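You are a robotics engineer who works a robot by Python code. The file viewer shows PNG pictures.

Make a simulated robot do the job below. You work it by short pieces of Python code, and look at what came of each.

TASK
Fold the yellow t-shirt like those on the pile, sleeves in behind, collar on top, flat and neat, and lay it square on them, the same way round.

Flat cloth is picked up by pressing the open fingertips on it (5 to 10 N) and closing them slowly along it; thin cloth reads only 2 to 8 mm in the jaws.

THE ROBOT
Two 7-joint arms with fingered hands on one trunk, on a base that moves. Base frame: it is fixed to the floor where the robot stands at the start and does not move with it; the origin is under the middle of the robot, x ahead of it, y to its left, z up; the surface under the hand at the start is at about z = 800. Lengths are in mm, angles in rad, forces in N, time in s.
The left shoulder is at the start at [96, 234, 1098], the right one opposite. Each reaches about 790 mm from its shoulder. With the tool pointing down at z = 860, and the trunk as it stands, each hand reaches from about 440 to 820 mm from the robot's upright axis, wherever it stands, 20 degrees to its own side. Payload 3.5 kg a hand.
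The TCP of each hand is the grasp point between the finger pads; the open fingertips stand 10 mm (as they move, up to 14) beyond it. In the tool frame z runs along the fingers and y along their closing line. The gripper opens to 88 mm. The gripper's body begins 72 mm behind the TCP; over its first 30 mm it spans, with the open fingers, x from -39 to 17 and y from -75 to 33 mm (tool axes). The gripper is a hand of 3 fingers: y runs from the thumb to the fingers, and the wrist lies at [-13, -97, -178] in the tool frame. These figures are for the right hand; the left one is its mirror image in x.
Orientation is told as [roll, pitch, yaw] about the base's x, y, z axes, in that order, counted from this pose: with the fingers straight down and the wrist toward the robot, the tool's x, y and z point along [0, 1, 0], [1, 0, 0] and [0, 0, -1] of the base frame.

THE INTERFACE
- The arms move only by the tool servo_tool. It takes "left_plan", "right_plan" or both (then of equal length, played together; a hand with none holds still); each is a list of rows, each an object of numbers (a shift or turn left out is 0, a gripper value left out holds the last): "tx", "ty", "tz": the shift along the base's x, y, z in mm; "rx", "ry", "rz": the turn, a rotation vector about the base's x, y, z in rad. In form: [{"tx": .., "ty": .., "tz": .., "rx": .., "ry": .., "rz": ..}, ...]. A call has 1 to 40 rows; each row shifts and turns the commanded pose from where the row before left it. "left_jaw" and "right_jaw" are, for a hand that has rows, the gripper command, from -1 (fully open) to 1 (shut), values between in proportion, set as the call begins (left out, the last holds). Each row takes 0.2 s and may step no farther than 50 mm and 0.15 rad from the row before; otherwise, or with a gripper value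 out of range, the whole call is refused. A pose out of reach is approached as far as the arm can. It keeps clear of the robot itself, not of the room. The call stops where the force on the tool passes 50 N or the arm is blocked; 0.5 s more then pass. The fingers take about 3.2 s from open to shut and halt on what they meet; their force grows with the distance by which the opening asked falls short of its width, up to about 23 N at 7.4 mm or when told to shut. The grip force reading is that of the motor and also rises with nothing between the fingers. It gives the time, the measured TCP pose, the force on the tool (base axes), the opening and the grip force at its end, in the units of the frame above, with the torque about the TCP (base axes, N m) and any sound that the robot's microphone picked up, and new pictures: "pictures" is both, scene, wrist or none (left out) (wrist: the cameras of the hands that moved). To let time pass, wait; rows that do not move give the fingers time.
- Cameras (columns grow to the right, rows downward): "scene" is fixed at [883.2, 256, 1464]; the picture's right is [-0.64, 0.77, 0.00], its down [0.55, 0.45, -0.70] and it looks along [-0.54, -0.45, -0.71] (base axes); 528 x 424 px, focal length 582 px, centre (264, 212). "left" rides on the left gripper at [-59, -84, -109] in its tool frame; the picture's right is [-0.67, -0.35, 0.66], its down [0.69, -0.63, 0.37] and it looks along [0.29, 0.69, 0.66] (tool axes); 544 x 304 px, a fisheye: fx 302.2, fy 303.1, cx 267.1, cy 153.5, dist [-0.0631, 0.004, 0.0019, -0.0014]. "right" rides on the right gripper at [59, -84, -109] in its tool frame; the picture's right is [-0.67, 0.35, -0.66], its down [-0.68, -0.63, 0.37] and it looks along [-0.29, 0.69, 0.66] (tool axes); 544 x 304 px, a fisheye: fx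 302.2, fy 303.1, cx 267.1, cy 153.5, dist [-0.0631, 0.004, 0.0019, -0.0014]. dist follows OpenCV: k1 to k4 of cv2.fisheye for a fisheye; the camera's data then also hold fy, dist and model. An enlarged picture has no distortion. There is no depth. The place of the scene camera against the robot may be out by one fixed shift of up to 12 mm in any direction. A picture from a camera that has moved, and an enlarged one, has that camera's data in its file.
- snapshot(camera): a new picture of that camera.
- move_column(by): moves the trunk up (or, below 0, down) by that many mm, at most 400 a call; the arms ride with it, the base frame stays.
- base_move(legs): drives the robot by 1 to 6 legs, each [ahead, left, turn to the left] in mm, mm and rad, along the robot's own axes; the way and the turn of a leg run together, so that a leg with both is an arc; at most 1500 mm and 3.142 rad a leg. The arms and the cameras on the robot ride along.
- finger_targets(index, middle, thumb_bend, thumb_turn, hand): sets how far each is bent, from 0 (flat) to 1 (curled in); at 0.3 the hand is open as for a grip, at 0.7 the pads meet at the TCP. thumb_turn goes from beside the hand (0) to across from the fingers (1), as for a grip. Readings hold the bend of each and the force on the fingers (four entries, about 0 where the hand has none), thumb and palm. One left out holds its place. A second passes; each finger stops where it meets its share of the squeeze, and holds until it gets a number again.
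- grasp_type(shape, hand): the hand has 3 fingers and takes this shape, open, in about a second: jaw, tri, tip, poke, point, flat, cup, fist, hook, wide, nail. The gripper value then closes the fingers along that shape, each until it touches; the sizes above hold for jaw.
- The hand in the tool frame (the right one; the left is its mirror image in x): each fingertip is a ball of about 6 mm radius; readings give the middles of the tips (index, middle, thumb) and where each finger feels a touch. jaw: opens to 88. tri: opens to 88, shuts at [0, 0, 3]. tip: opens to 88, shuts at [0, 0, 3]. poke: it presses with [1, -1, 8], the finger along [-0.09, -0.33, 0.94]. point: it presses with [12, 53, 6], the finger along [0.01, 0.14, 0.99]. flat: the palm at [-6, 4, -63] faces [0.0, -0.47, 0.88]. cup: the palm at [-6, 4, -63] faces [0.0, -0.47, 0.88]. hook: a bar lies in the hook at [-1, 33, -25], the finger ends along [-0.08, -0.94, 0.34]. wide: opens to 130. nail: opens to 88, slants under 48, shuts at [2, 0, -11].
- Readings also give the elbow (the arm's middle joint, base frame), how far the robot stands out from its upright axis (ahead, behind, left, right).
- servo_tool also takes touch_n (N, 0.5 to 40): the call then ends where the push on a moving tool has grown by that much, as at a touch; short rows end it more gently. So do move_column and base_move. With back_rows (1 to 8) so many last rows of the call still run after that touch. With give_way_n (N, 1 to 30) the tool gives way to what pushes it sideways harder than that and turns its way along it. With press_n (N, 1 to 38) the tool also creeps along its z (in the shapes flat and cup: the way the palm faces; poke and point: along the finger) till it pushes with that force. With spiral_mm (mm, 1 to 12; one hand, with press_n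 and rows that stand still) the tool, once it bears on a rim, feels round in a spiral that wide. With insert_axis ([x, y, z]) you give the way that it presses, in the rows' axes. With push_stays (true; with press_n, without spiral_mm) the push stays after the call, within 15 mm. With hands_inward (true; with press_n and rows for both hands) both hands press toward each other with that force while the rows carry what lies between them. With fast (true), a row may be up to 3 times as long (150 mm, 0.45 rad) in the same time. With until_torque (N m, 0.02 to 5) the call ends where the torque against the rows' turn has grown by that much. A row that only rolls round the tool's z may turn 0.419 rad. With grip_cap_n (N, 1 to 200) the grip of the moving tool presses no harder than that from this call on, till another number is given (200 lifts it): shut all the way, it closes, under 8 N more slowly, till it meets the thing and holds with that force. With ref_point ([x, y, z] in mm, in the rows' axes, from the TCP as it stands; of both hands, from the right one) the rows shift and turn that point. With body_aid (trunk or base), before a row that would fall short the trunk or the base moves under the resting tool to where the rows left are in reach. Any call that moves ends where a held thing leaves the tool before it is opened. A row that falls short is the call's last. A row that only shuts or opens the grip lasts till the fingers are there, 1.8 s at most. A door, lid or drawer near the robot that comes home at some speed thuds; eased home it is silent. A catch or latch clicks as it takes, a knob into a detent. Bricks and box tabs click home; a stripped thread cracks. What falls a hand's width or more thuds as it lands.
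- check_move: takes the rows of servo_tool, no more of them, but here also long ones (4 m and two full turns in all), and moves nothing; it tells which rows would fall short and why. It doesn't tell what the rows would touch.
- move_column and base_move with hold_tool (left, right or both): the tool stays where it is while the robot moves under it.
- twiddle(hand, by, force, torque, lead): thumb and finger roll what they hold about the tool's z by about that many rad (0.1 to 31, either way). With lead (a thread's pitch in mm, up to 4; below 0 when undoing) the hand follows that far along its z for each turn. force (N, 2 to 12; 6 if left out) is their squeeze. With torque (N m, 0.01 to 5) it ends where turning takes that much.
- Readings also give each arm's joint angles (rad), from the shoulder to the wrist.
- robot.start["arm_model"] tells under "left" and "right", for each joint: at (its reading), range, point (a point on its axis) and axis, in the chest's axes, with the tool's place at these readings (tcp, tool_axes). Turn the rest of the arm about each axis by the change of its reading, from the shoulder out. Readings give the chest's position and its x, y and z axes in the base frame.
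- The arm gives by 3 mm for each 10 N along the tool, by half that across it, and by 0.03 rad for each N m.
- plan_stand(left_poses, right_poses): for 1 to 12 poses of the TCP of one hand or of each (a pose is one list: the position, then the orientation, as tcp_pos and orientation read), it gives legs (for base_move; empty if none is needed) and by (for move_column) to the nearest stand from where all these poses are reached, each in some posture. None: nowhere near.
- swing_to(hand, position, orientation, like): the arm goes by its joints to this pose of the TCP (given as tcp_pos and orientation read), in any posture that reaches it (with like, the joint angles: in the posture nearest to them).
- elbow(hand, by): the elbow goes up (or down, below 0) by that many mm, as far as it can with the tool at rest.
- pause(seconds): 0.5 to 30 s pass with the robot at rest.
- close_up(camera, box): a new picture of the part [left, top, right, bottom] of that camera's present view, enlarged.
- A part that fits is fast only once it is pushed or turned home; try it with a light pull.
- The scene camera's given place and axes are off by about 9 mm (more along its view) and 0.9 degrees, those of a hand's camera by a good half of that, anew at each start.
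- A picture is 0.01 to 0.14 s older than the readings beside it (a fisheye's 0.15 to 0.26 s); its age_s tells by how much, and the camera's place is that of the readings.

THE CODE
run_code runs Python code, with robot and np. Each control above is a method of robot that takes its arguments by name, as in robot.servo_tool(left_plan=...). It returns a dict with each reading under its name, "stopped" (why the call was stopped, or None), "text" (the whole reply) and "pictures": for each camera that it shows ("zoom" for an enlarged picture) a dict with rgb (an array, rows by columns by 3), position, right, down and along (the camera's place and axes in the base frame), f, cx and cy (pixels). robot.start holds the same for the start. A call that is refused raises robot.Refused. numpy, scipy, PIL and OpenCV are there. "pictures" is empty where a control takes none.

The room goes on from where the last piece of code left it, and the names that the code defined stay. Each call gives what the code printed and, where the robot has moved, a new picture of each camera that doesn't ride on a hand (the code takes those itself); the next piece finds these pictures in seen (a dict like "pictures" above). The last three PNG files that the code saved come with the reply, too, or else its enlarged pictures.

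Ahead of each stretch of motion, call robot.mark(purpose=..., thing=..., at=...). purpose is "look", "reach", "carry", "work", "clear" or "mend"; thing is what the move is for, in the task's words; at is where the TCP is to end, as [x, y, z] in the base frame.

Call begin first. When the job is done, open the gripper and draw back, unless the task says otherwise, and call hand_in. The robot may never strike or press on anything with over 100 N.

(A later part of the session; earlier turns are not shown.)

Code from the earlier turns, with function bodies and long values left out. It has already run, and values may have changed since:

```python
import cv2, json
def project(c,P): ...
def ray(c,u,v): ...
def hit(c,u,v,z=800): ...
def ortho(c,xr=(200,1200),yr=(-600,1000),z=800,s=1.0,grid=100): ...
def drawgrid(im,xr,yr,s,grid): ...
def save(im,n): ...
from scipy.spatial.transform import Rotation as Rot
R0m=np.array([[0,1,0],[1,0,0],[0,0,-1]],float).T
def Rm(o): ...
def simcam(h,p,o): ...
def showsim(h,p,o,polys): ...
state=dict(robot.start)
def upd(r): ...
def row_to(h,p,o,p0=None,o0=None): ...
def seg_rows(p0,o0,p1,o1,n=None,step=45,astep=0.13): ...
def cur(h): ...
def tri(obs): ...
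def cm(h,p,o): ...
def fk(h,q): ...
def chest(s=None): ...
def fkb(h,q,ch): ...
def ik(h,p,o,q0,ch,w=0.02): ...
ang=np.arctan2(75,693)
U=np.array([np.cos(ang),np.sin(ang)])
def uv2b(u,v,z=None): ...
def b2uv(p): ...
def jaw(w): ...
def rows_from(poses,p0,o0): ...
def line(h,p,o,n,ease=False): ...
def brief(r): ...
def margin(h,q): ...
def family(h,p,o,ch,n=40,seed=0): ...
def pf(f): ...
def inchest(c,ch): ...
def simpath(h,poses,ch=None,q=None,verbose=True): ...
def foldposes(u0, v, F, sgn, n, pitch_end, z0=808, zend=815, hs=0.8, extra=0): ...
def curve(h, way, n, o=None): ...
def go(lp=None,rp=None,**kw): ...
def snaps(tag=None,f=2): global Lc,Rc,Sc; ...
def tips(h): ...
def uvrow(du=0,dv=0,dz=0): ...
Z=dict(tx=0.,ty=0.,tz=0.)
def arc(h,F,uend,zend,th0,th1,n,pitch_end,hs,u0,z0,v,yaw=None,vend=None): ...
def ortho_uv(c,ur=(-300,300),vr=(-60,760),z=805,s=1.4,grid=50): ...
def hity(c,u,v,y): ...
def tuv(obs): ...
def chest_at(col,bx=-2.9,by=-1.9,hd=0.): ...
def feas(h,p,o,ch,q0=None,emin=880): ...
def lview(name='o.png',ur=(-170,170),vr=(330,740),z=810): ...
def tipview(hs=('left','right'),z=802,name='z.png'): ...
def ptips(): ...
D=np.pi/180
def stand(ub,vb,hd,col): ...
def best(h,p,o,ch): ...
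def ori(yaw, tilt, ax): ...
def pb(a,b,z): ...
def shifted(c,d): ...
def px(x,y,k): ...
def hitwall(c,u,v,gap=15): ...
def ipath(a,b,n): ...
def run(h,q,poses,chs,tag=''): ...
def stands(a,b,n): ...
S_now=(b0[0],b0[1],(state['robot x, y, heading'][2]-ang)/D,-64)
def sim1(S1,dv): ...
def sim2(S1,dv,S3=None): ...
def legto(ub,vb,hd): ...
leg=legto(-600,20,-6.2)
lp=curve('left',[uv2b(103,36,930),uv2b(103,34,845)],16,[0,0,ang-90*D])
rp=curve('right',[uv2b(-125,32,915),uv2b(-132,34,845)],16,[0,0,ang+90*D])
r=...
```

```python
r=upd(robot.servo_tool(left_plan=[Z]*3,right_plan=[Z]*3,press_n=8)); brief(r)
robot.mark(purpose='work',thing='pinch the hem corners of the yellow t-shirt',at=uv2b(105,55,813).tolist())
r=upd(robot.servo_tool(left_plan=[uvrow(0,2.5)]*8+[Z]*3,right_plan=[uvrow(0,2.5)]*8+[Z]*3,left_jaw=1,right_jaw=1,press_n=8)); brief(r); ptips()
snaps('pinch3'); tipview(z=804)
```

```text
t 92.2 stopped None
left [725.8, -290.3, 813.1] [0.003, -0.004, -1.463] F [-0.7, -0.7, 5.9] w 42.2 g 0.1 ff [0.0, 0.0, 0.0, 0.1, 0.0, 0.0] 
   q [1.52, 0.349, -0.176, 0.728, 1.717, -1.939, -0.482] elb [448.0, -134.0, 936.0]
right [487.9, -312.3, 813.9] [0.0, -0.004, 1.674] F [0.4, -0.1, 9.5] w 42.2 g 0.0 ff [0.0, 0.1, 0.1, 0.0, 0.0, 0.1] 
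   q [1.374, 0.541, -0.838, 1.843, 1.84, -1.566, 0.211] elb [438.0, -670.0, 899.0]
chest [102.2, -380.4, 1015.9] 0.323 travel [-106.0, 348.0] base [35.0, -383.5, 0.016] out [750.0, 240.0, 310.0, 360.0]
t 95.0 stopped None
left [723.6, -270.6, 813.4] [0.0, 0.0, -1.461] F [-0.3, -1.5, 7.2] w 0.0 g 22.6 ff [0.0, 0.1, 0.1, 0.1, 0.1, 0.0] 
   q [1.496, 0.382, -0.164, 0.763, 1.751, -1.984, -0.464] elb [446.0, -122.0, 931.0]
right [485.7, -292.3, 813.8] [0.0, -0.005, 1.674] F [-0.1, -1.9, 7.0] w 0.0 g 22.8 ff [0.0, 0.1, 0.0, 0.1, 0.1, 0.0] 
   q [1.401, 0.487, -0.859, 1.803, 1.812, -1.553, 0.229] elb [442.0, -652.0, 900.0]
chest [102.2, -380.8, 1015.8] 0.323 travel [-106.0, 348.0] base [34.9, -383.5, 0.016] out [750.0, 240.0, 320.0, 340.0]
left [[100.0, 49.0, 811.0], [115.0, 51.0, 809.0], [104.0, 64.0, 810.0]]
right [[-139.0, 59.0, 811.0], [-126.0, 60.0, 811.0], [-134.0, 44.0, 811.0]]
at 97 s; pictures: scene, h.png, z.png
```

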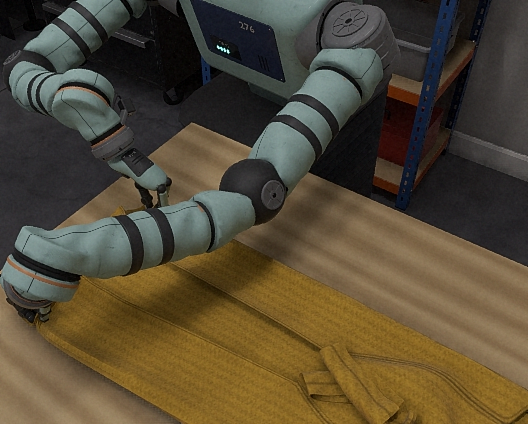

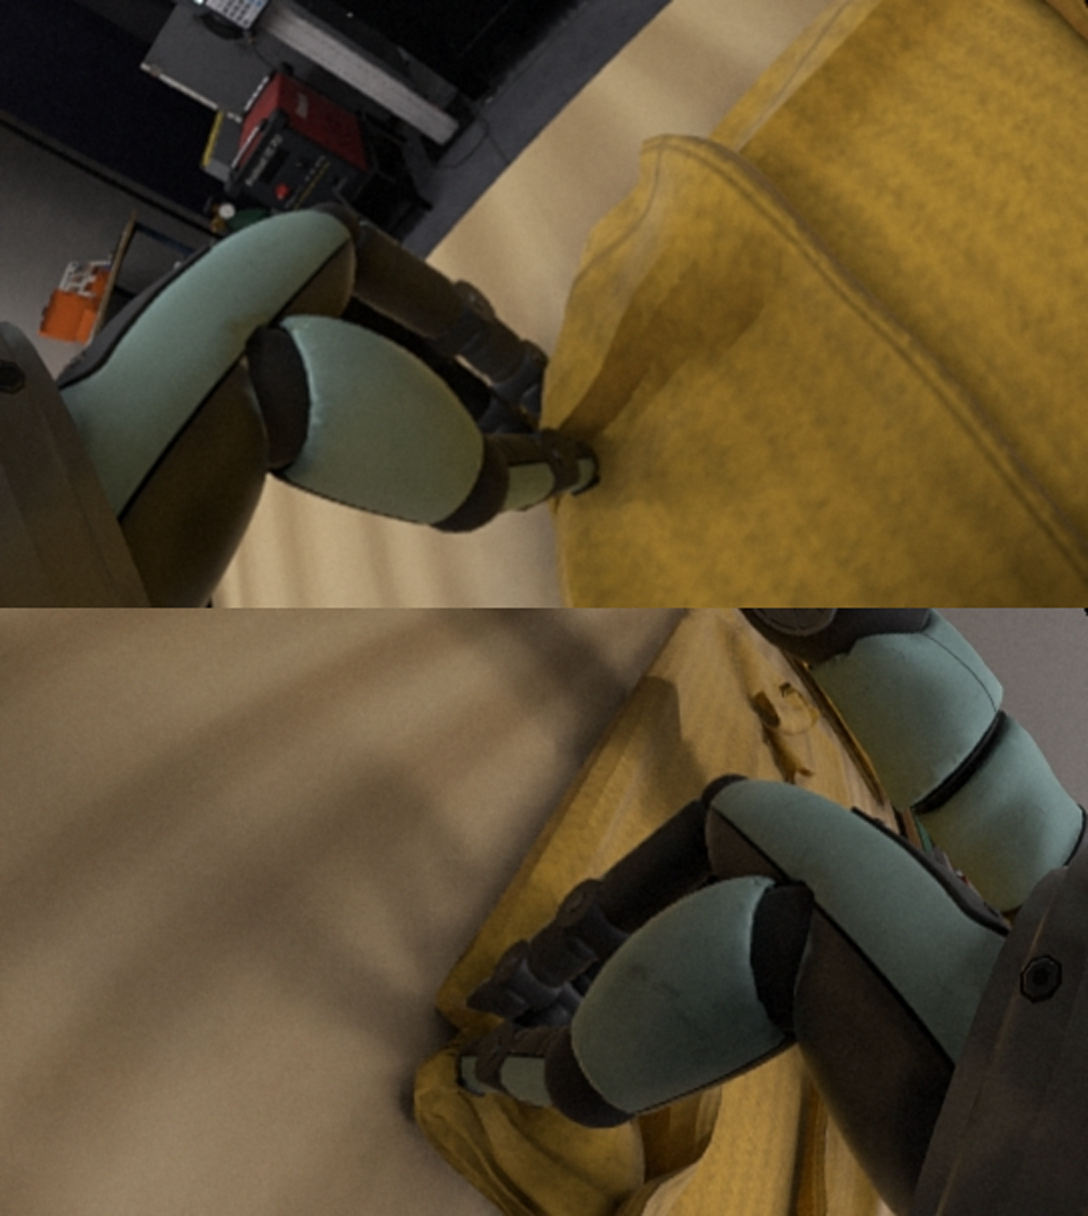

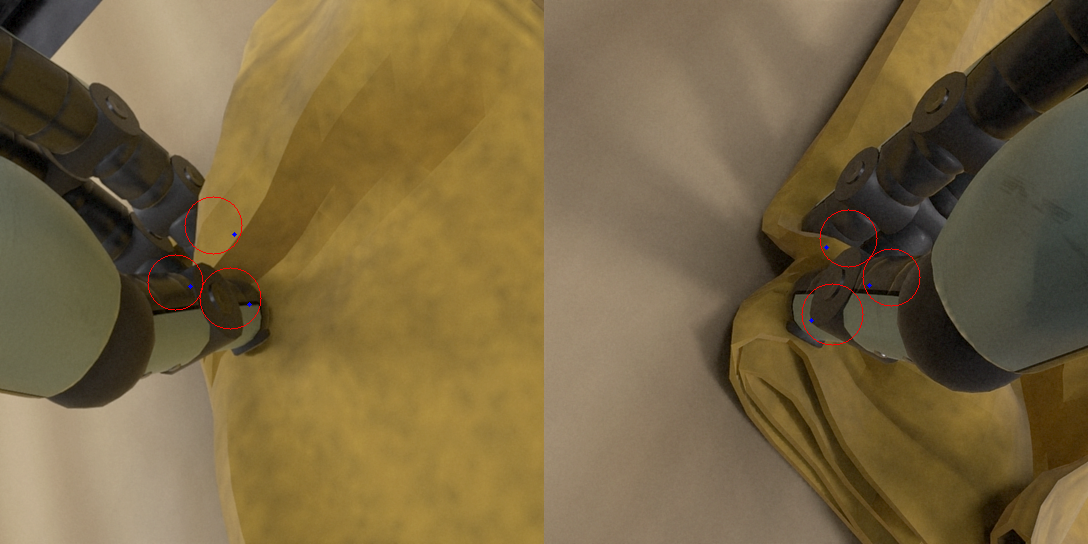

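```python
gl=b2uv(cur('left')[0]); gr=b2uv(cur('right')[0]); print(gl,gr)
def hemarc(u,yw,tl,th0,th1,n,v0=54,v1=615,z0=813,z1=832,hs=0.87):
    P=[]; c=(v0+v1)/2; r=(v1-v0)/2
    for k in range(1,n+1):
        s=k/n; s=0.6*s+0.4*(3*s*s-2*s**3); th=th0+(th1-th0)*s; t=th/np.pi
        P.append((uv2b(u,c-r*np.cos(th),z0+(z1-z0)*t+hs*r*np.sin(th)),ori(ang+yw*D,-tl*t,U)))
    return P
TH=47.5*D
Pl=hemarc(gl[0]+1,-90,0.25,0,TH,11); Pr=hemarc(gr[0]-1,90,0.3,0,TH,11)
robot.mark(purpose='work',thing='fold the hem of the yellow t-shirt up to its shoulders',at=uv2b(105,615,832).tolist())
r=go(rows_from(Pl,*cur('left')),rows_from(Pr,*cur('right')))
snaps('lift3')
```

```text
[104.56732332  54.46507958] [-134.28642561   58.48833985]
t 100.2 stopped None
left [714.6, -179.7, 993.9] [0.0, -0.065, -1.463] F [0.0, -1.2, -0.3] w 0.0 g 23.2 ff [0.0, 0.1, 0.0, 0.1, 0.0, 0.0] 
   q [1.787, 0.618, -0.106, 0.628, 2.182, -2.44, -0.169] elb [452.0, -80.0, 1042.0]
right [475.8, -205.5, 994.5] [0.004, 0.086, 1.684] F [0.0, 0.0, -0.3] w 0.0 g 22.5 ff [0.0, 0.0, 0.0, 0.1, 0.0, 0.0] 
   q [1.991, 0.302, -0.855, 1.396, 2.189, -1.747, 0.419] elb [458.0, -544.0, 1062.0]
chest [103.8, -379.2, 1016.0] 0.324 travel [-106.0, 348.0] base [35.0, -383.5, 0.016] out [740.0, 240.0, 360.0, 300.0]
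at 101 s; pictures: scene, h.png
```

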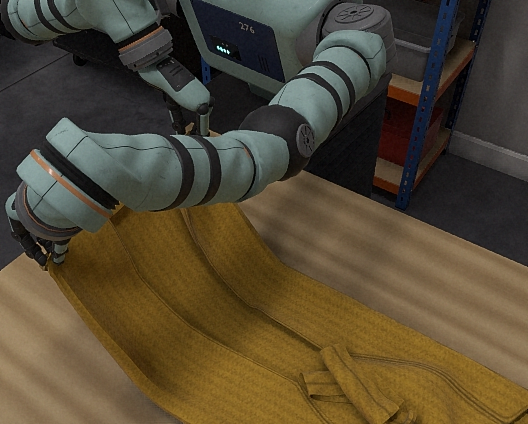

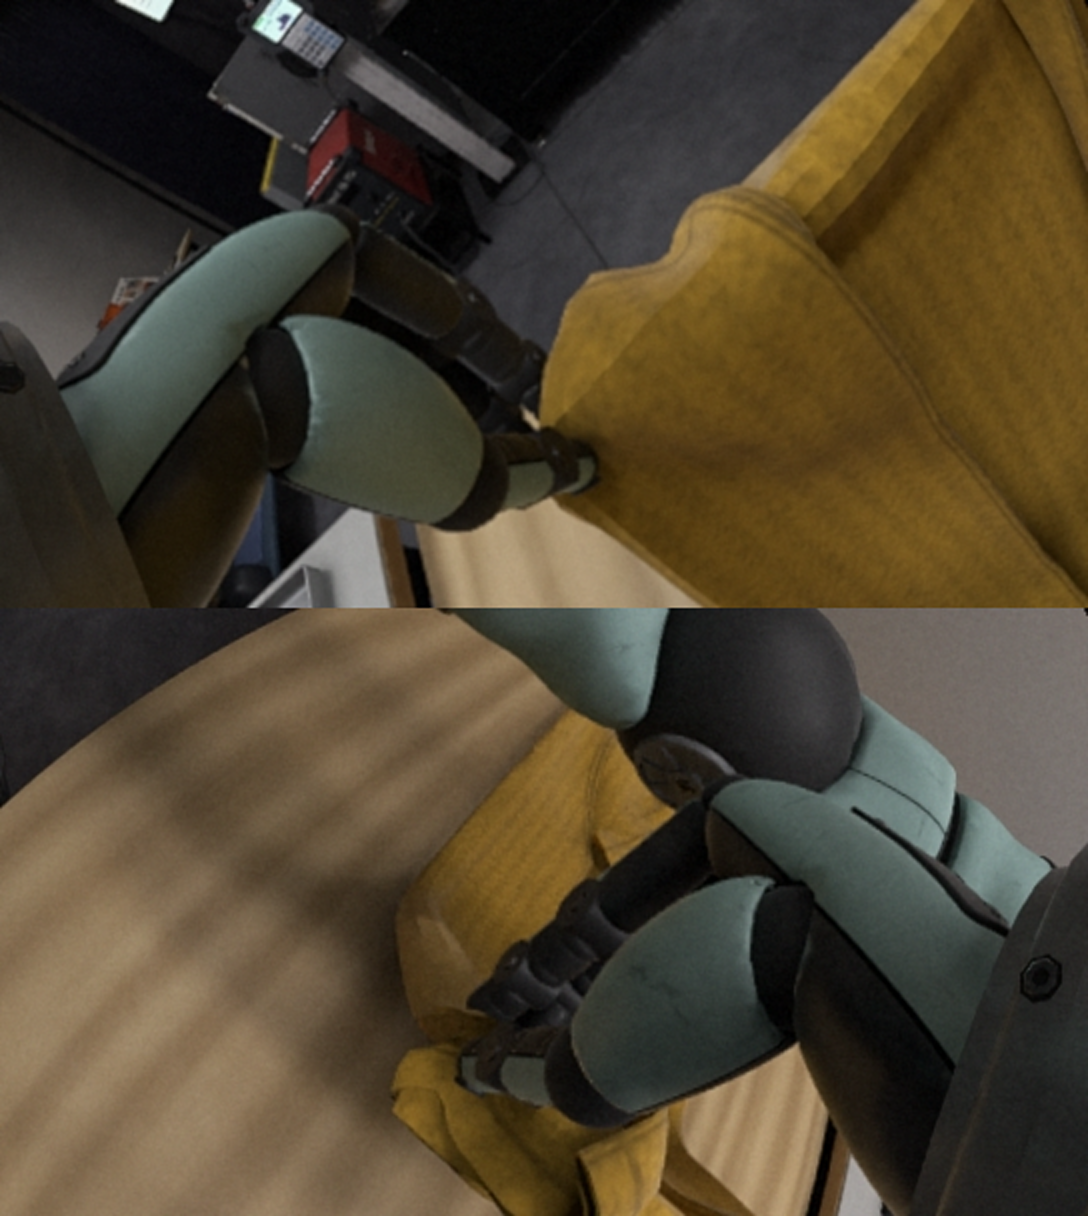

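```python
b0=b2uv(state['robot x, y, heading']); print(b0)
leg=legto(b0[0]-4,b0[1]+378,(state['robot x, y, heading'][2]-ang)/D); leg[2]=0.; print(leg)
r=upd(robot.base_move(legs=[leg])); brief(r)
gl=b2uv(cur('left')[0]); gr=b2uv(cur('right')[0]); print(gl,gr)
snaps('over3')
```

```text
[-592.18276669   16.31167782]
[-38.63691473689374, 376.04147220700804, 0.0]
t 103.5 stopped None
left [672.6, 190.6, 993.8] [0.0, -0.066, -1.468] F [-1.6, -1.5, 0.0] w 0.0 g 23.0 ff [0.0, 0.1, 0.0, 0.0, 0.0, 0.1] 
   q [1.787, 0.618, -0.106, 0.628, 2.18, -2.44, -0.171] elb [411.0, 291.0, 1042.0]
right [433.6, 166.4, 994.2] [0.004, 0.087, 1.679] F [-0.7, -1.0, -0.3] w 0.0 g 23.2 ff [0.1, 0.2, 0.0, 0.0, 0.0, 0.1] 
   q [1.991, 0.3, -0.855, 1.393, 2.189, -1.747, 0.419] elb [414.0, -173.0, 1062.0]
chest [60.6, -5.7, 1016.0] 0.324 travel [-106.0, 348.0] base [-6.6, -8.0, 0.005] out [740.0, 240.0, 360.0, 300.0]
[103.48705126 518.47507194] [-136.72930379  520.13120218]
at 104 s; pictures: scene, h.png
```

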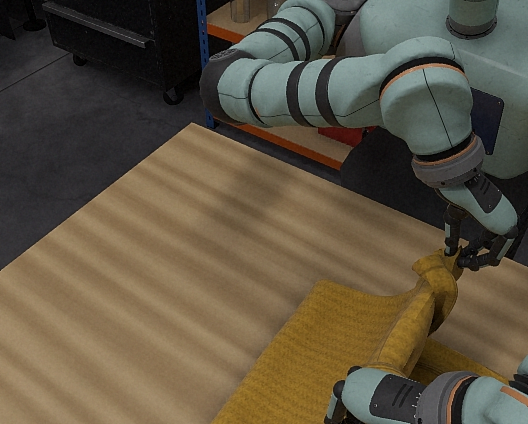

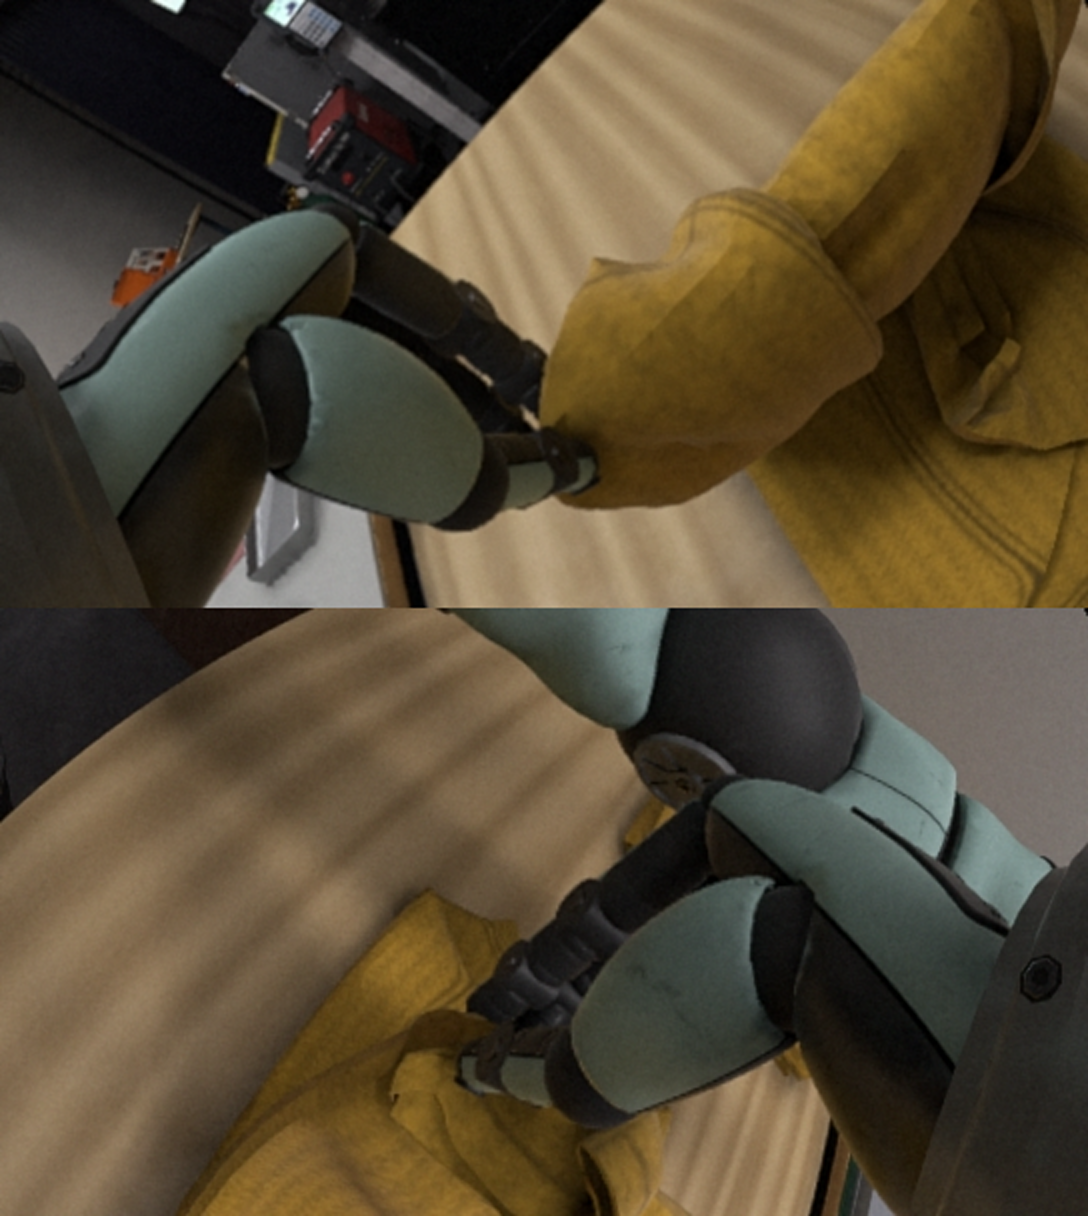

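```python
Pl=hemarc(gl[0],-90,0.25,np.pi-TH,np.pi,11,v1=612); Pr=hemarc(gr[0],90,0.3,np.pi-TH,np.pi,11,v1=614)
Pl=[(p+np.r_[U,0]*(-6)*(k+1)/11,o) for k,(p,o) in enumerate(Pl)]; Pr=[(p+np.r_[U,0]*(-4)*(k+1)/11,o) for k,(p,o) in enumerate(Pr)]
r=go(rows_from(Pl,*cur('left')),rows_from(Pr,*cur('right')))
snaps('end3'); ptips()
save(np.hstack([ortho_uv(c,ur=(-200,170),vr=(280,740),z=815,s=1.1) for c in (Sc,Lc,Rc)]),'o.png')
```

```text
right hand would fall short: row 6, 7, 8, 9 (row 6: the arm would meet the robot's body; short by 22.0 mm and 0.0 rad; no clear posture reaches the last pose from here; it does with the base 71.0 mm ahead and 71.0 to the left; it does with the tool turned by [0.157, 0.192, -0.052] rad about the base axes; with body_aid the robot looks for a place from which the rows are in reach)
left fingertips at the last pose, as now bent (base frame): [[654.0, 275.0, 832.0], [667.0, 279.0, 828.0], [656.0, 290.0, 827.0]]
right fingertips at the last pose, as now bent (base frame): [[414.0, 257.0, 829.0], [427.0, 259.0, 829.0], [422.0, 244.0, 833.0]]
Traceback (most recent call last):
  File "code59", line 4, in <module>
    r=go(rows_from(Pl,*cur('left')),rows_from(Pr,*cur('right')))
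  File "code19", line 16, in go
    if 'short' in c: print(c); raise RuntimeError('short')
                               ^^^^^^^^^^^^^^^^^^^^^^^^^^^
RuntimeError: short
at 104 s; pictures: scene
```

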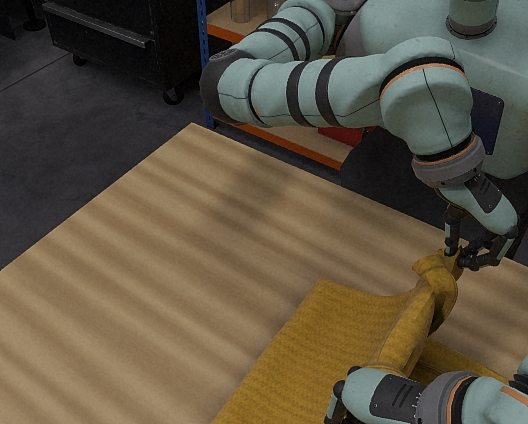

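```python
def endrows(tlr,tll=0.25):
    Pl=hemarc(gl[0],-90,tll,np.pi-TH,np.pi,11,v1=612); Pr=hemarc(gr[0],90,0.3,np.pi-TH,np.pi,11,v1=614)
    Pl=[(p+np.r_[U,0]*(-6)*(k+1)/11,ori(ang-90*D,-(0.066+(tll-0.066)*(k+1)/11),U)) for k,(p,o) in enumerate(Pl)]
    Pr=[(p+np.r_[U,0]*(-4)*(k+1)/11,ori(ang+90*D,-(0.087+(tlr-0.087)*(k+1)/11),U)) for k,(p,o) in enumerate(Pr)]
    return rows_from(Pl,*cur('left')),rows_from(Pr,*cur('right')),Pl,Pr
for tlr in (0.2,0.1,0.0):
    lp,rp,Pl,Pr=endrows(tlr); print(tlr,robot.check_move(left_plan=lp,right_plan=rp)['text'].split('\n')[0])
    run('right',np.array(state['right_joint angles']),Pr,chest()); run('left',np.array(state['left_joint angles']),Pl,chest())
```

```text
0.2 every row is in reach
   r err0 m0.32 zmin989 ywall198 q[ 1.9 -0.1 -1.   1.   1.9 -1.5  0.2] elb[377. -77. 989.]
   l err0 m0.41 zmin929 ywall397 q[ 1.4  0.7  0.1  0.7  2.1 -2.3 -0.6] elb[381. 350. 931.]
0.1 every row is in reach
   r err0 m0.37 zmin973 ywall179 q[ 1.8 -0.  -1.   1.1  1.8 -1.5  0.2] elb[385. -96. 973.]
   l err0 m0.41 zmin929 ywall397 q[ 1.4  0.7  0.1  0.7  2.1 -2.3 -0.6] elb[381. 350. 931.]
0.0 every row is in reach
   r err0 m0.41 zmin955 ywall162 q[ 1.7  0.  -1.   1.2  1.7 -1.4  0.2] elb[ 390. -113.  955.]
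   l err0 m0.41 zmin929 ywall397 q[ 1.4  0.7  0.1  0.7  2.1 -2.3 -0.6] elb[381. 350. 931.]
at 104 s; pictures: scene
```

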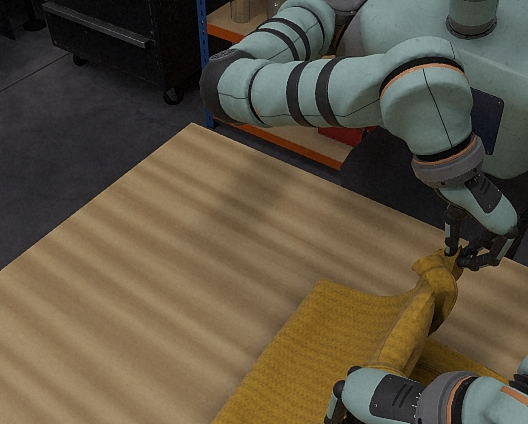

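```python
lp,rp,Pl,Pr=endrows(0.05)
r=go(lp,rp)
snaps('end3'); ptips()
save(np.hstack([ortho_uv(c,ur=(-200,170),vr=(280,740),z=815,s=1.1) for c in (Sc,Lc,Rc)]),'o.png')
```

```text
t 106.9 stopped None
left [656.9, 281.8, 832.3] [0.0, -0.243, -1.463] F [-2.1, -0.7, 2.7] w 0.0 g 23.7 ff [0.0, 0.0, 0.0, 0.0, 0.1, 0.0] 
   q [1.351, 0.681, 0.099, 0.723, 2.157, -2.302, -0.553] elb [377.0, 351.0, 928.0]
right [419.1, 258.2, 832.5] [-0.002, 0.054, 1.679] F [-1.0, 0.5, 1.0] w 0.0 g 22.8 ff [0.1, 0.0, 0.1, 0.0, 0.0, 0.0] 
   q [1.765, -0.009, -1.007, 1.196, 1.756, -1.428, 0.216] elb [388.0, -107.0, 966.0]
chest [60.1, -5.9, 1016.1] 0.323 travel [-106.0, 348.0] base [-6.6, -8.0, 0.005] out [730.0, 240.0, 470.0, 310.0]
left [[93.0, 605.0, 831.0], [108.0, 606.0, 829.0], [98.0, 618.0, 828.0]]
right [[-146.0, 614.0, 830.0], [-133.0, 614.0, 830.0], [-140.0, 599.0, 830.0]]
at 107 s; pictures: scene, h.png, o.png
```

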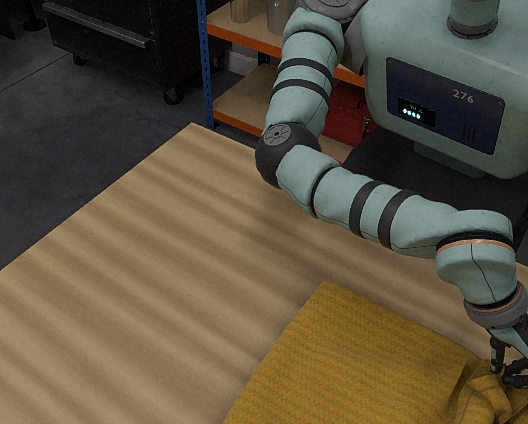

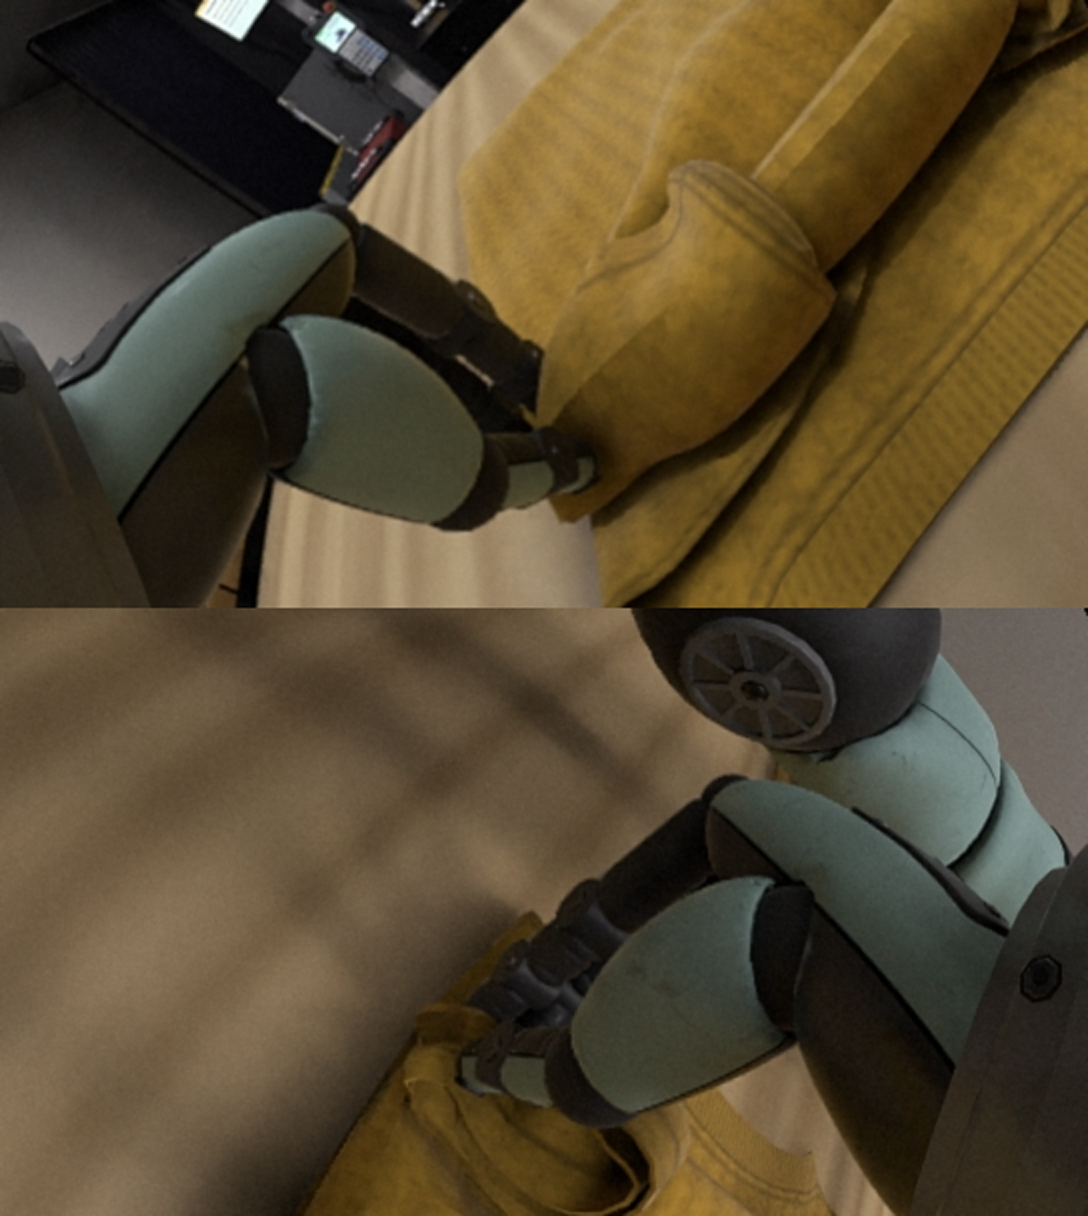

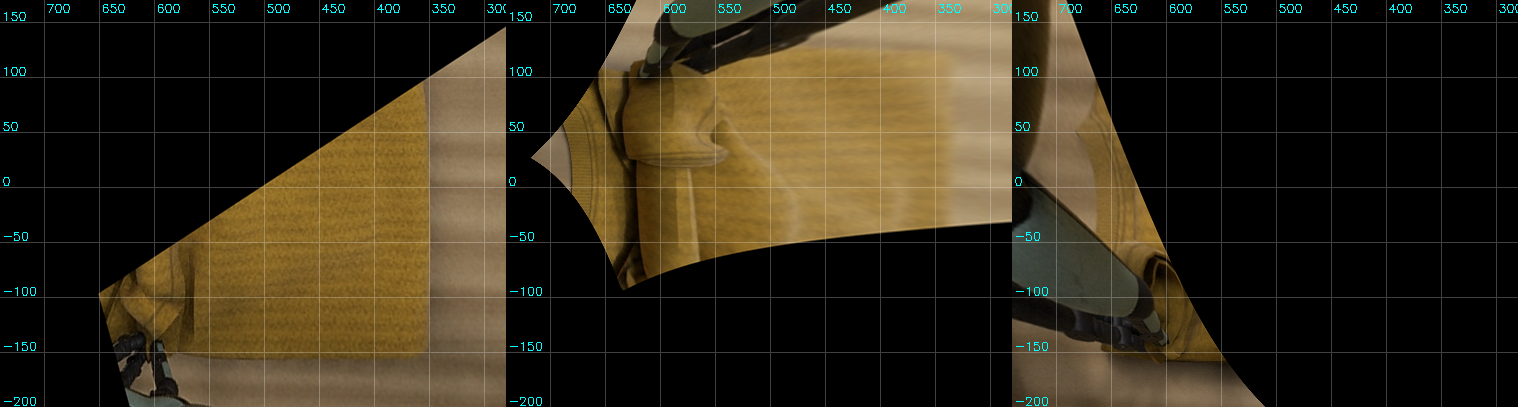

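```python
robot.mark(purpose='clear',thing='hem of the yellow t-shirt',at=uv2b(99,620,836).tolist())
r=go([uvrow(0,0.8,0.5)]*8,[uvrow(0,0.8,0.3)]*8,left_jaw=jaw(52),right_jaw=jaw(52))
snaps('rel3'); ptips()
zd=robot.close_up(camera='scene',box=[380,300,528,424])['pictures']['zoom']; save(cv2.resize(zd['rgb'],None,fx=1.5,fy=1.5,interpolation=cv2.INTER_CUBIC),'z1.png')
save(np.hstack([ortho_uv(c,ur=(-200,170),vr=(480,740),z=820,s=1.6) for c in (Sc,Lc,Rc)]),'o.png')
```

```text
t 109.7 stopped None
left [656.4, 288.3, 835.5] [0.003, -0.25, -1.464] F [-1.1, -1.3, 0.0] w 51.1 g 0.1 ff [0.0, 0.0, 0.1, 0.0, 0.1, 0.0] 
   q [1.356, 0.693, 0.105, 0.709, 2.173, -2.316, -0.557] elb [376.0, 354.0, 932.0]
right [418.8, 265.1, 834.4] [-0.002, 0.054, 1.679] F [0.5, -0.2, 0.3] w 51.1 g 0.1 ff [0.0, 0.1, 0.0, 0.0, 0.0, 0.0] 
   q [1.808, -0.014, -1.045, 1.161, 1.789, -1.381, 0.197] elb [387.0, -102.0, 977.0]
chest [60.3, -5.8, 1016.2] 0.323 travel [-106.0, 348.0] base [-6.6, -8.0, 0.005] out [720.0, 240.0, 480.0, 310.0]
left [[94.0, 585.0, 840.0], [107.0, 586.0, 841.0], [98.0, 649.0, 825.0]]
right [[-146.0, 651.0, 829.0], [-131.0, 652.0, 830.0], [-141.0, 587.0, 834.0]]
at 110 s; pictures: scene, h.png, z1.png, o.png
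```

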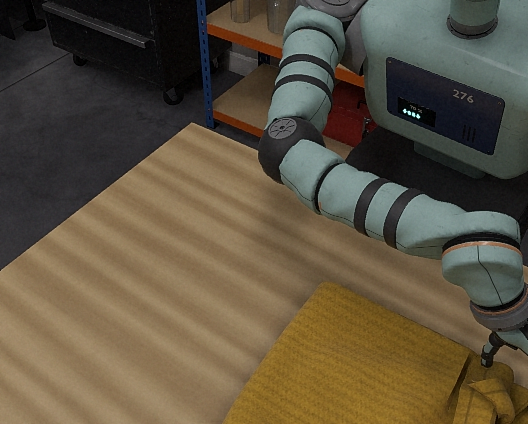

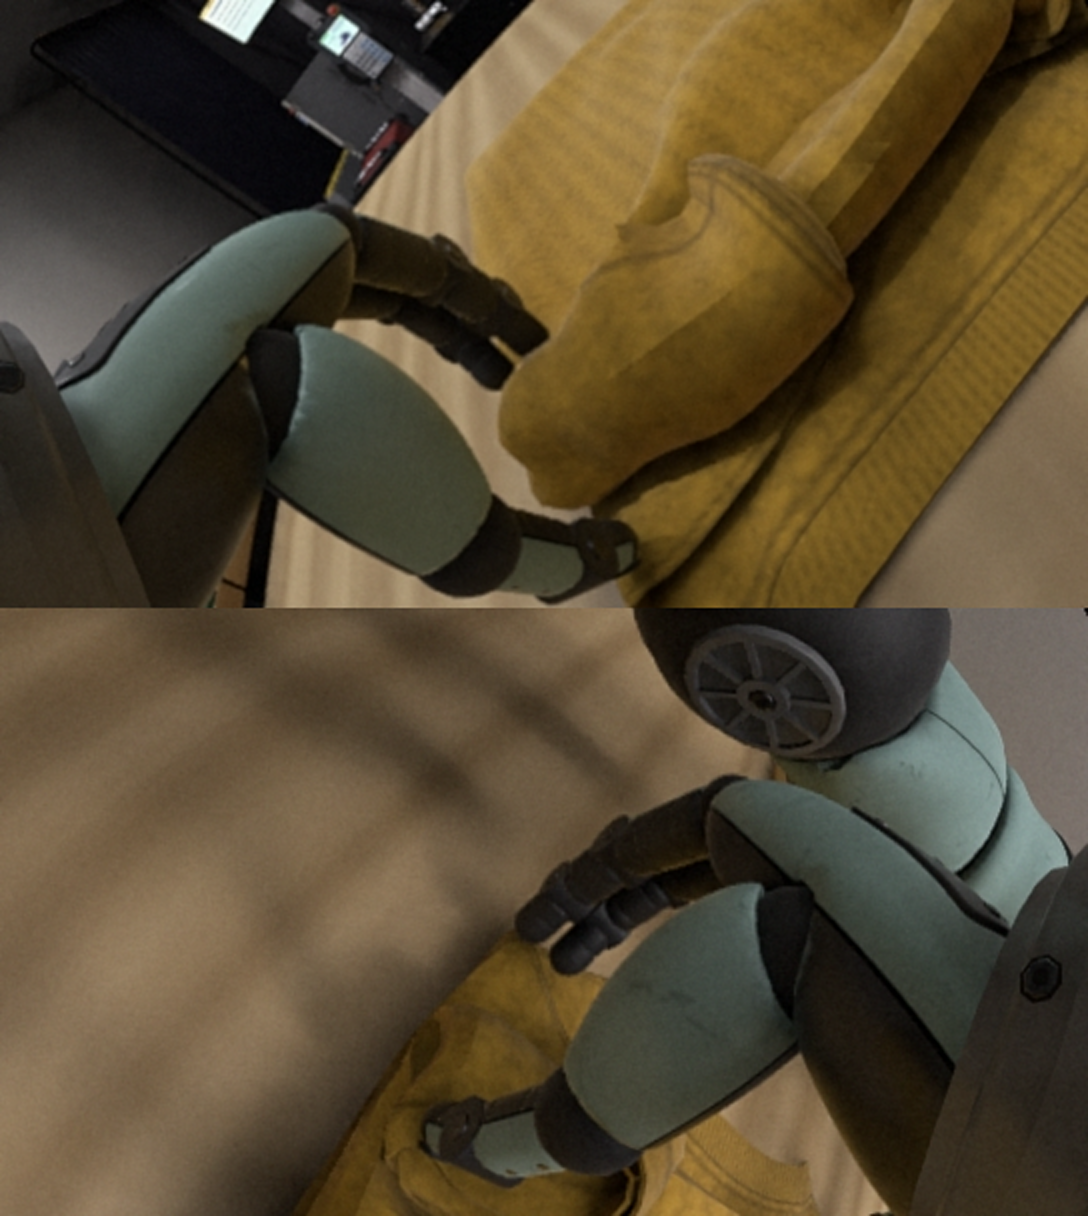

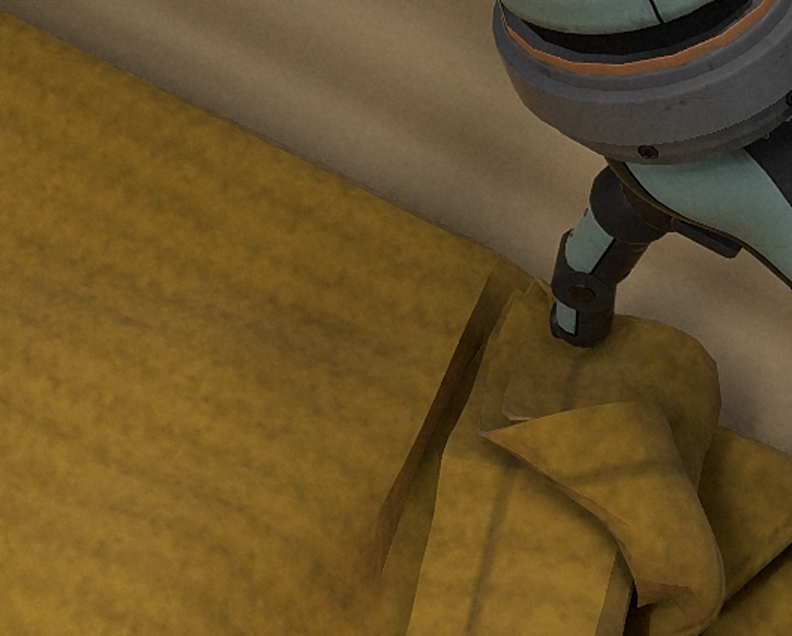

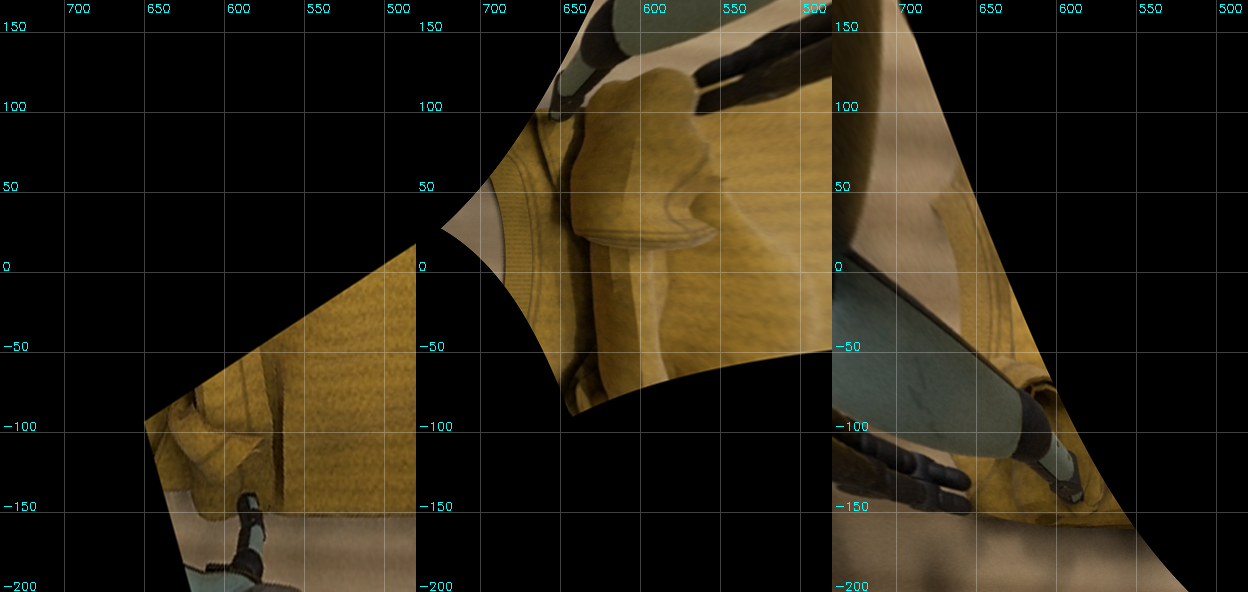

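```python
def uvposes(L,yw0,yw1,tl0,tl1):
    n=len(L); return [(uv2b(*w),ori(ang+(yw0+(yw1-yw0)*(k+1)/n)*D,-(tl0+(tl1-tl0)*(k+1)/n),U)) for k,w in enumerate(L)]
Pl=uvposes([(97,617,842),(94,613,848),(91,609,850),(88,606,848),(86,603,843),(86,602,836),(86,602,829),(86,602,824)],-90,-82,0.25,0.0)
Pr=uvposes([(-138,613,843),(-135,610,850),(-132,607,851),(-130,604,848),(-128,602,843),(-128,601,836),(-128,601,829),(-128,601,823)],90,90,0.05,0.0)
Sl=uvposes([(86,602+11*k,824+0.3*k) for k in range(1,11)],-82,-75,0,0); Sr=uvposes([(-128,601+11*k,823+0.3*k) for k in range(1,11)],90,90,0,-0.1)
print(robot.check_move(left_plan=rows_from(Pl+Sl,*cur('left')),right_plan=rows_from(Pr+Sr,*cur('right')))['text'])
run('right',np.array(state['right_joint angles']),Pr+Sr,chest()); run('left',np.array(state['left_joint angles']),Pl+Sl,chest())
```

```text
right hand would fall short: row 14, 15, 16, 17, 18 (row 14: the arm would meet the robot's body; short by 6.0 mm and 0.0 rad; no clear posture reaches the last pose from here; it does with the base 0.0 mm ahead and 100.0 to the left; with body_aid the robot looks for a place from which the rows are in reach)
left fingertips at the last pose, as now bent (base frame): [[641.0, 349.0, 825.0], [654.0, 354.0, 825.0], [622.0, 411.0, 826.0]]
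right fingertips at the last pose, as now bent (base frame): [[413.0, 387.0, 827.0], [427.0, 389.0, 827.0], [425.0, 323.0, 821.0]]
   r err0 m0.04 zmin957 ywall241 q[ 1.9 -0.4 -0.9  0.5  1.8 -1.2 -0.2] elb[324. -14. 987.]
   l err0 m0.56 zmin902 ywall456 q[ 1.2  0.8  0.1  0.9  2.  -2.3 -0.4] elb[348. 400. 920.]
at 110 s; pictures: scene
```

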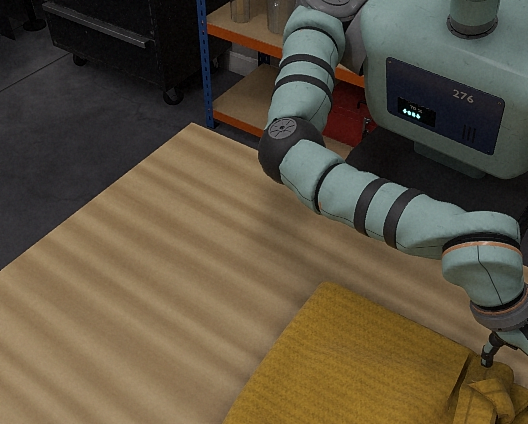

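```python
def by_tip(tipb,o,tipt): return (np.array(tipb)-Rm(o)@np.array(tipt),o)
TT=[0,-50.5,1.5]
Pr=[by_tip(uv2b(*w),ori(ang+90*D,t,U),[0,-y,1.5]) for w,t,y in (((-139,583,843),-0.02,35),((-136,576,849),0.02,38),((-133,568,850),0.05,41),((-130,561,847),0.08,44),((-128,556,841),0.1,47),((-128,552,834),0.1,50),((-128,552,827),0.1,50.5),((-128,552,821),0.1,50.5))]
Sr=[by_tip(uv2b(-128,552+11*k,821+0.3*k),ori(ang+90*D,0.1+0.04*k,U),TT) for k in range(1,11)]
c=robot.check_move(left_plan=rows_from(Pl+Sl,*cur('left')),right_plan=rows_from(Pr+Sr,*cur('right')))['text']; print(c)
run('right',np.array(state['right_joint angles']),Pr+Sr,chest())
if 'short' not in c:
    robot.mark(purpose='work',thing='smooth the rolled hem of the yellow t-shirt flat',at=uv2b(86,712,827).tolist())
    r=go(rows_from(Pl,*cur('left')),rows_from(Pr,*cur('right')),left_jaw=-1,right_jaw=-1)
    snaps('behind'); ptips()
    zd=robot.close_up(camera='scene',box=[380,300,528,424])['pictures']['zoom']; save(cv2.resize(zd['rgb'],None,fx=1.5,fy=1.5,interpolation=cv2.INTER_CUBIC),'z1.png')
```

```text
every row is in reach
left fingertips at the last pose, as now bent (base frame): [[641.0, 349.0, 825.0], [654.0, 354.0, 825.0], [622.0, 411.0, 826.0]]
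right fingertips at the last pose, as now bent (base frame): [[414.0, 380.0, 863.0], [428.0, 381.0, 863.0], [425.0, 323.0, 832.0]]
   r err0 m0.23 zmin911 ywall179 q[ 1.6 -0.2 -0.8  1.   1.6 -0.9 -0.3] elb[358. -83. 911.]
t 111.7 stopped None
left [645.6, 271.2, 824.2] [-0.002, 0.005, -1.323] F [-0.5, -0.6, 2.6] w 88.1 g 0.0 ff [0.1, 0.0, 0.1, 0.0, 0.0, 0.0] 
   q [1.246, 0.668, 0.016, 1.065, 1.991, -2.257, -0.271] elb [364.0, 355.0, 899.0]
right [433.4, 248.2, 827.5] [-0.002, -0.101, 1.679] F [0.3, -1.1, 0.2] w 86.6 g 0.0 ff [0.0, 0.1, 0.1, 0.0, 0.1, 0.0] 
   q [1.663, 0.089, -1.0, 1.307, 1.707, -1.258, 0.112] elb [397.0, -142.0, 943.0]
chest [60.4, -6.2, 1016.0] 0.324 travel [-106.0, 348.0] base [-6.6, -8.0, 0.005] out [700.0, 240.0, 430.0, 310.0]
left [[87.0, 550.0, 822.0], [102.0, 553.0, 820.0], [78.0, 651.0, 824.0]]
right [[-133.0, 651.0, 830.0], [-119.0, 651.0, 829.0], [-128.0, 552.0, 821.0]]
at 112 s; pictures: scene, h.png, z1.png
```

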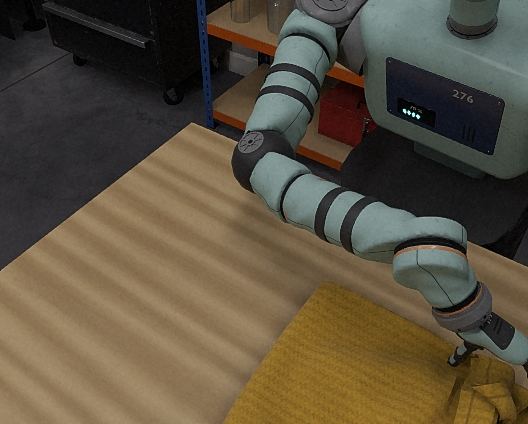

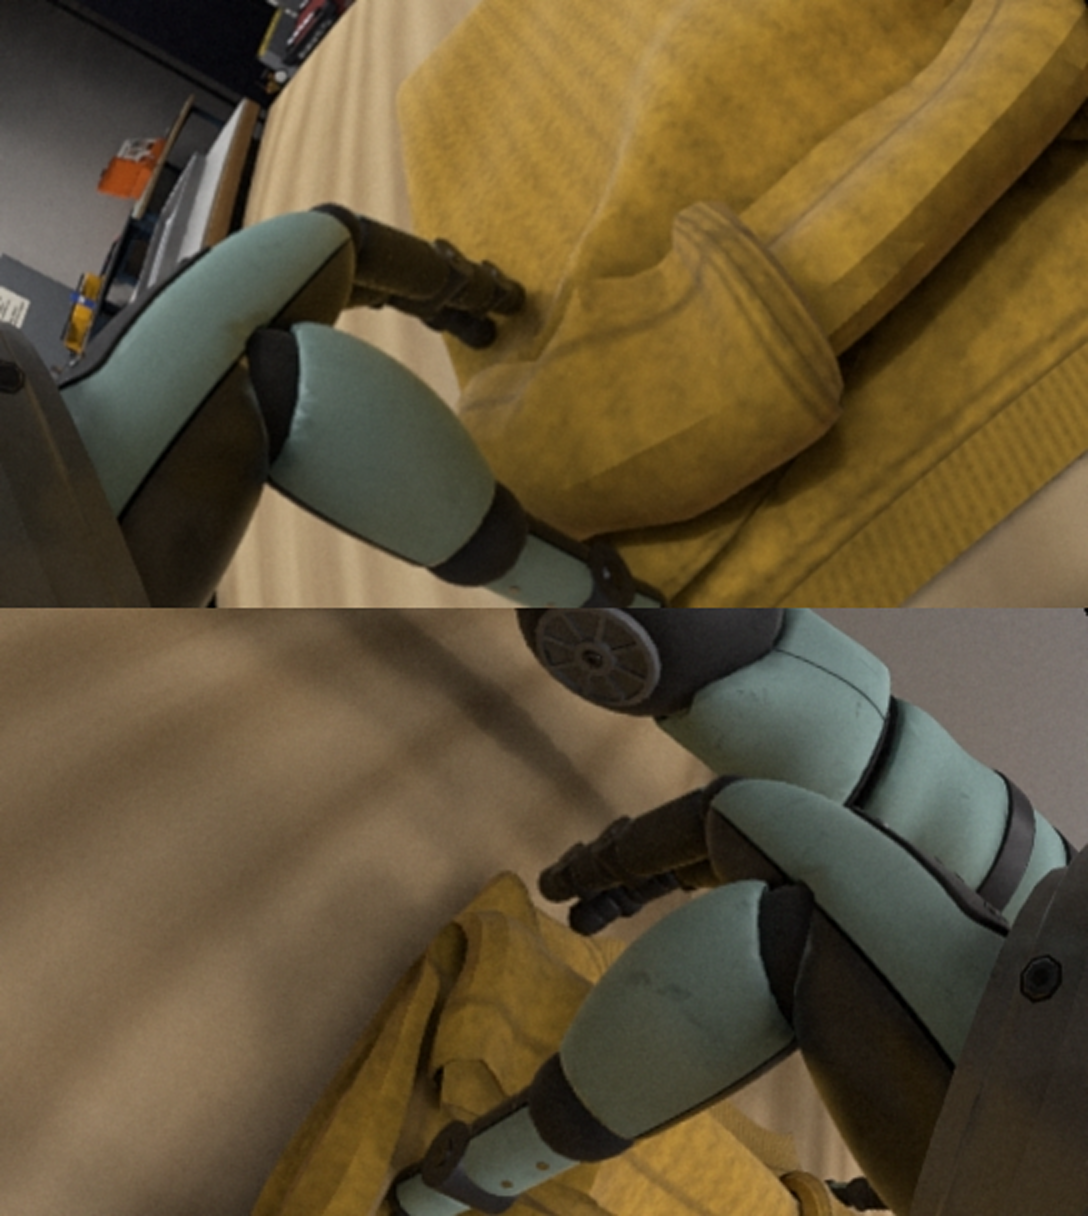

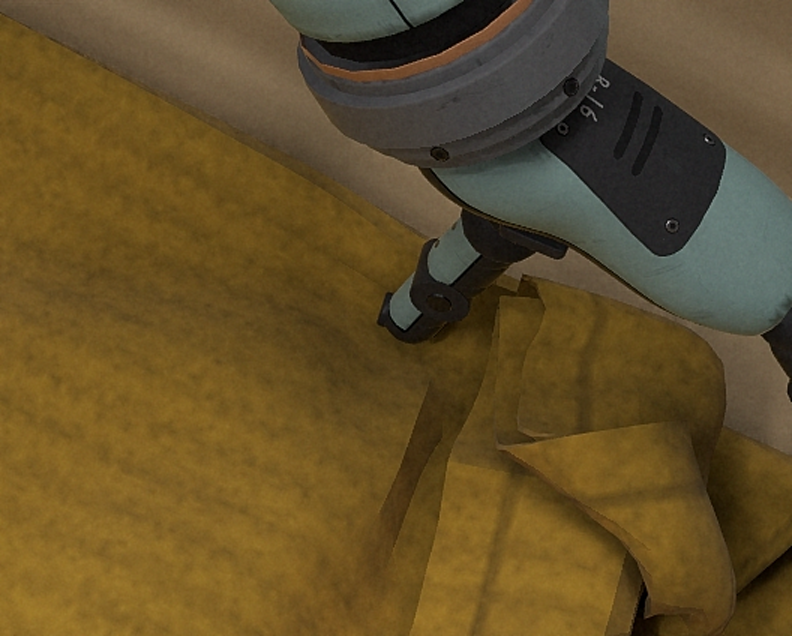

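```python
Sl=uvposes([(86,602+11*k,z) for k,z in zip(range(1,11),(822,821,821,821,821,822,823,824,826,828))],-82,-75,0,0)
Sr=[by_tip(uv2b(-128,552+11*k,z),ori(ang+90*D,0.1+0.04*k,U),TT) for k,z in zip(range(1,11),(819,818,818,818,818,819,820,821,823,825))]
r=go(rows_from(Sl[:6],*cur('left')),rows_from(Sr[:6],*cur('right')))
snaps('push1'); ptips()
zd=robot.close_up(camera='scene',box=[380,300,528,424])['pictures']['zoom']; save(cv2.resize(zd['rgb'],None,fx=1.5,fy=1.5,interpolation=cv2.INTER_CUBIC),'z1.png')
```

```text
t 113.8 stopped None
left [638.5, 337.1, 822.9] [-0.004, -0.007, -1.25] F [-0.5, -2.3, 1.7] w 88.1 g 0.0 ff [0.0, 0.1, 0.0, 0.0, 0.0, 0.0] 
   q [1.208, 0.768, 0.073, 0.998, 2.021, -2.264, -0.335] elb [350.0, 384.0, 907.0]
right [426.8, 312.4, 837.2] [0.003, -0.339, 1.676] F [-0.4, -1.3, -1.1] w 81.4 g 0.1 ff [0.1, 0.1, 0.1, 0.1, 0.0, 0.1] 
   q [1.628, -0.04, -0.956, 1.159, 1.642, -0.99, -0.098] elb [379.0, -111.0, 927.0]
chest [60.2, -5.9, 1016.3] 0.323 travel [-106.0, 348.0] base [-6.6, -8.0, 0.005] out [690.0, 240.0, 490.0, 310.0]
left [[91.0, 617.0, 821.0], [105.0, 621.0, 820.0], [75.0, 716.0, 822.0]]
right [[-133.0, 713.0, 851.0], [-119.0, 714.0, 851.0], [-128.0, 619.0, 819.0]]
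at 115 s; pictures: scene, h.png, z1.png
```

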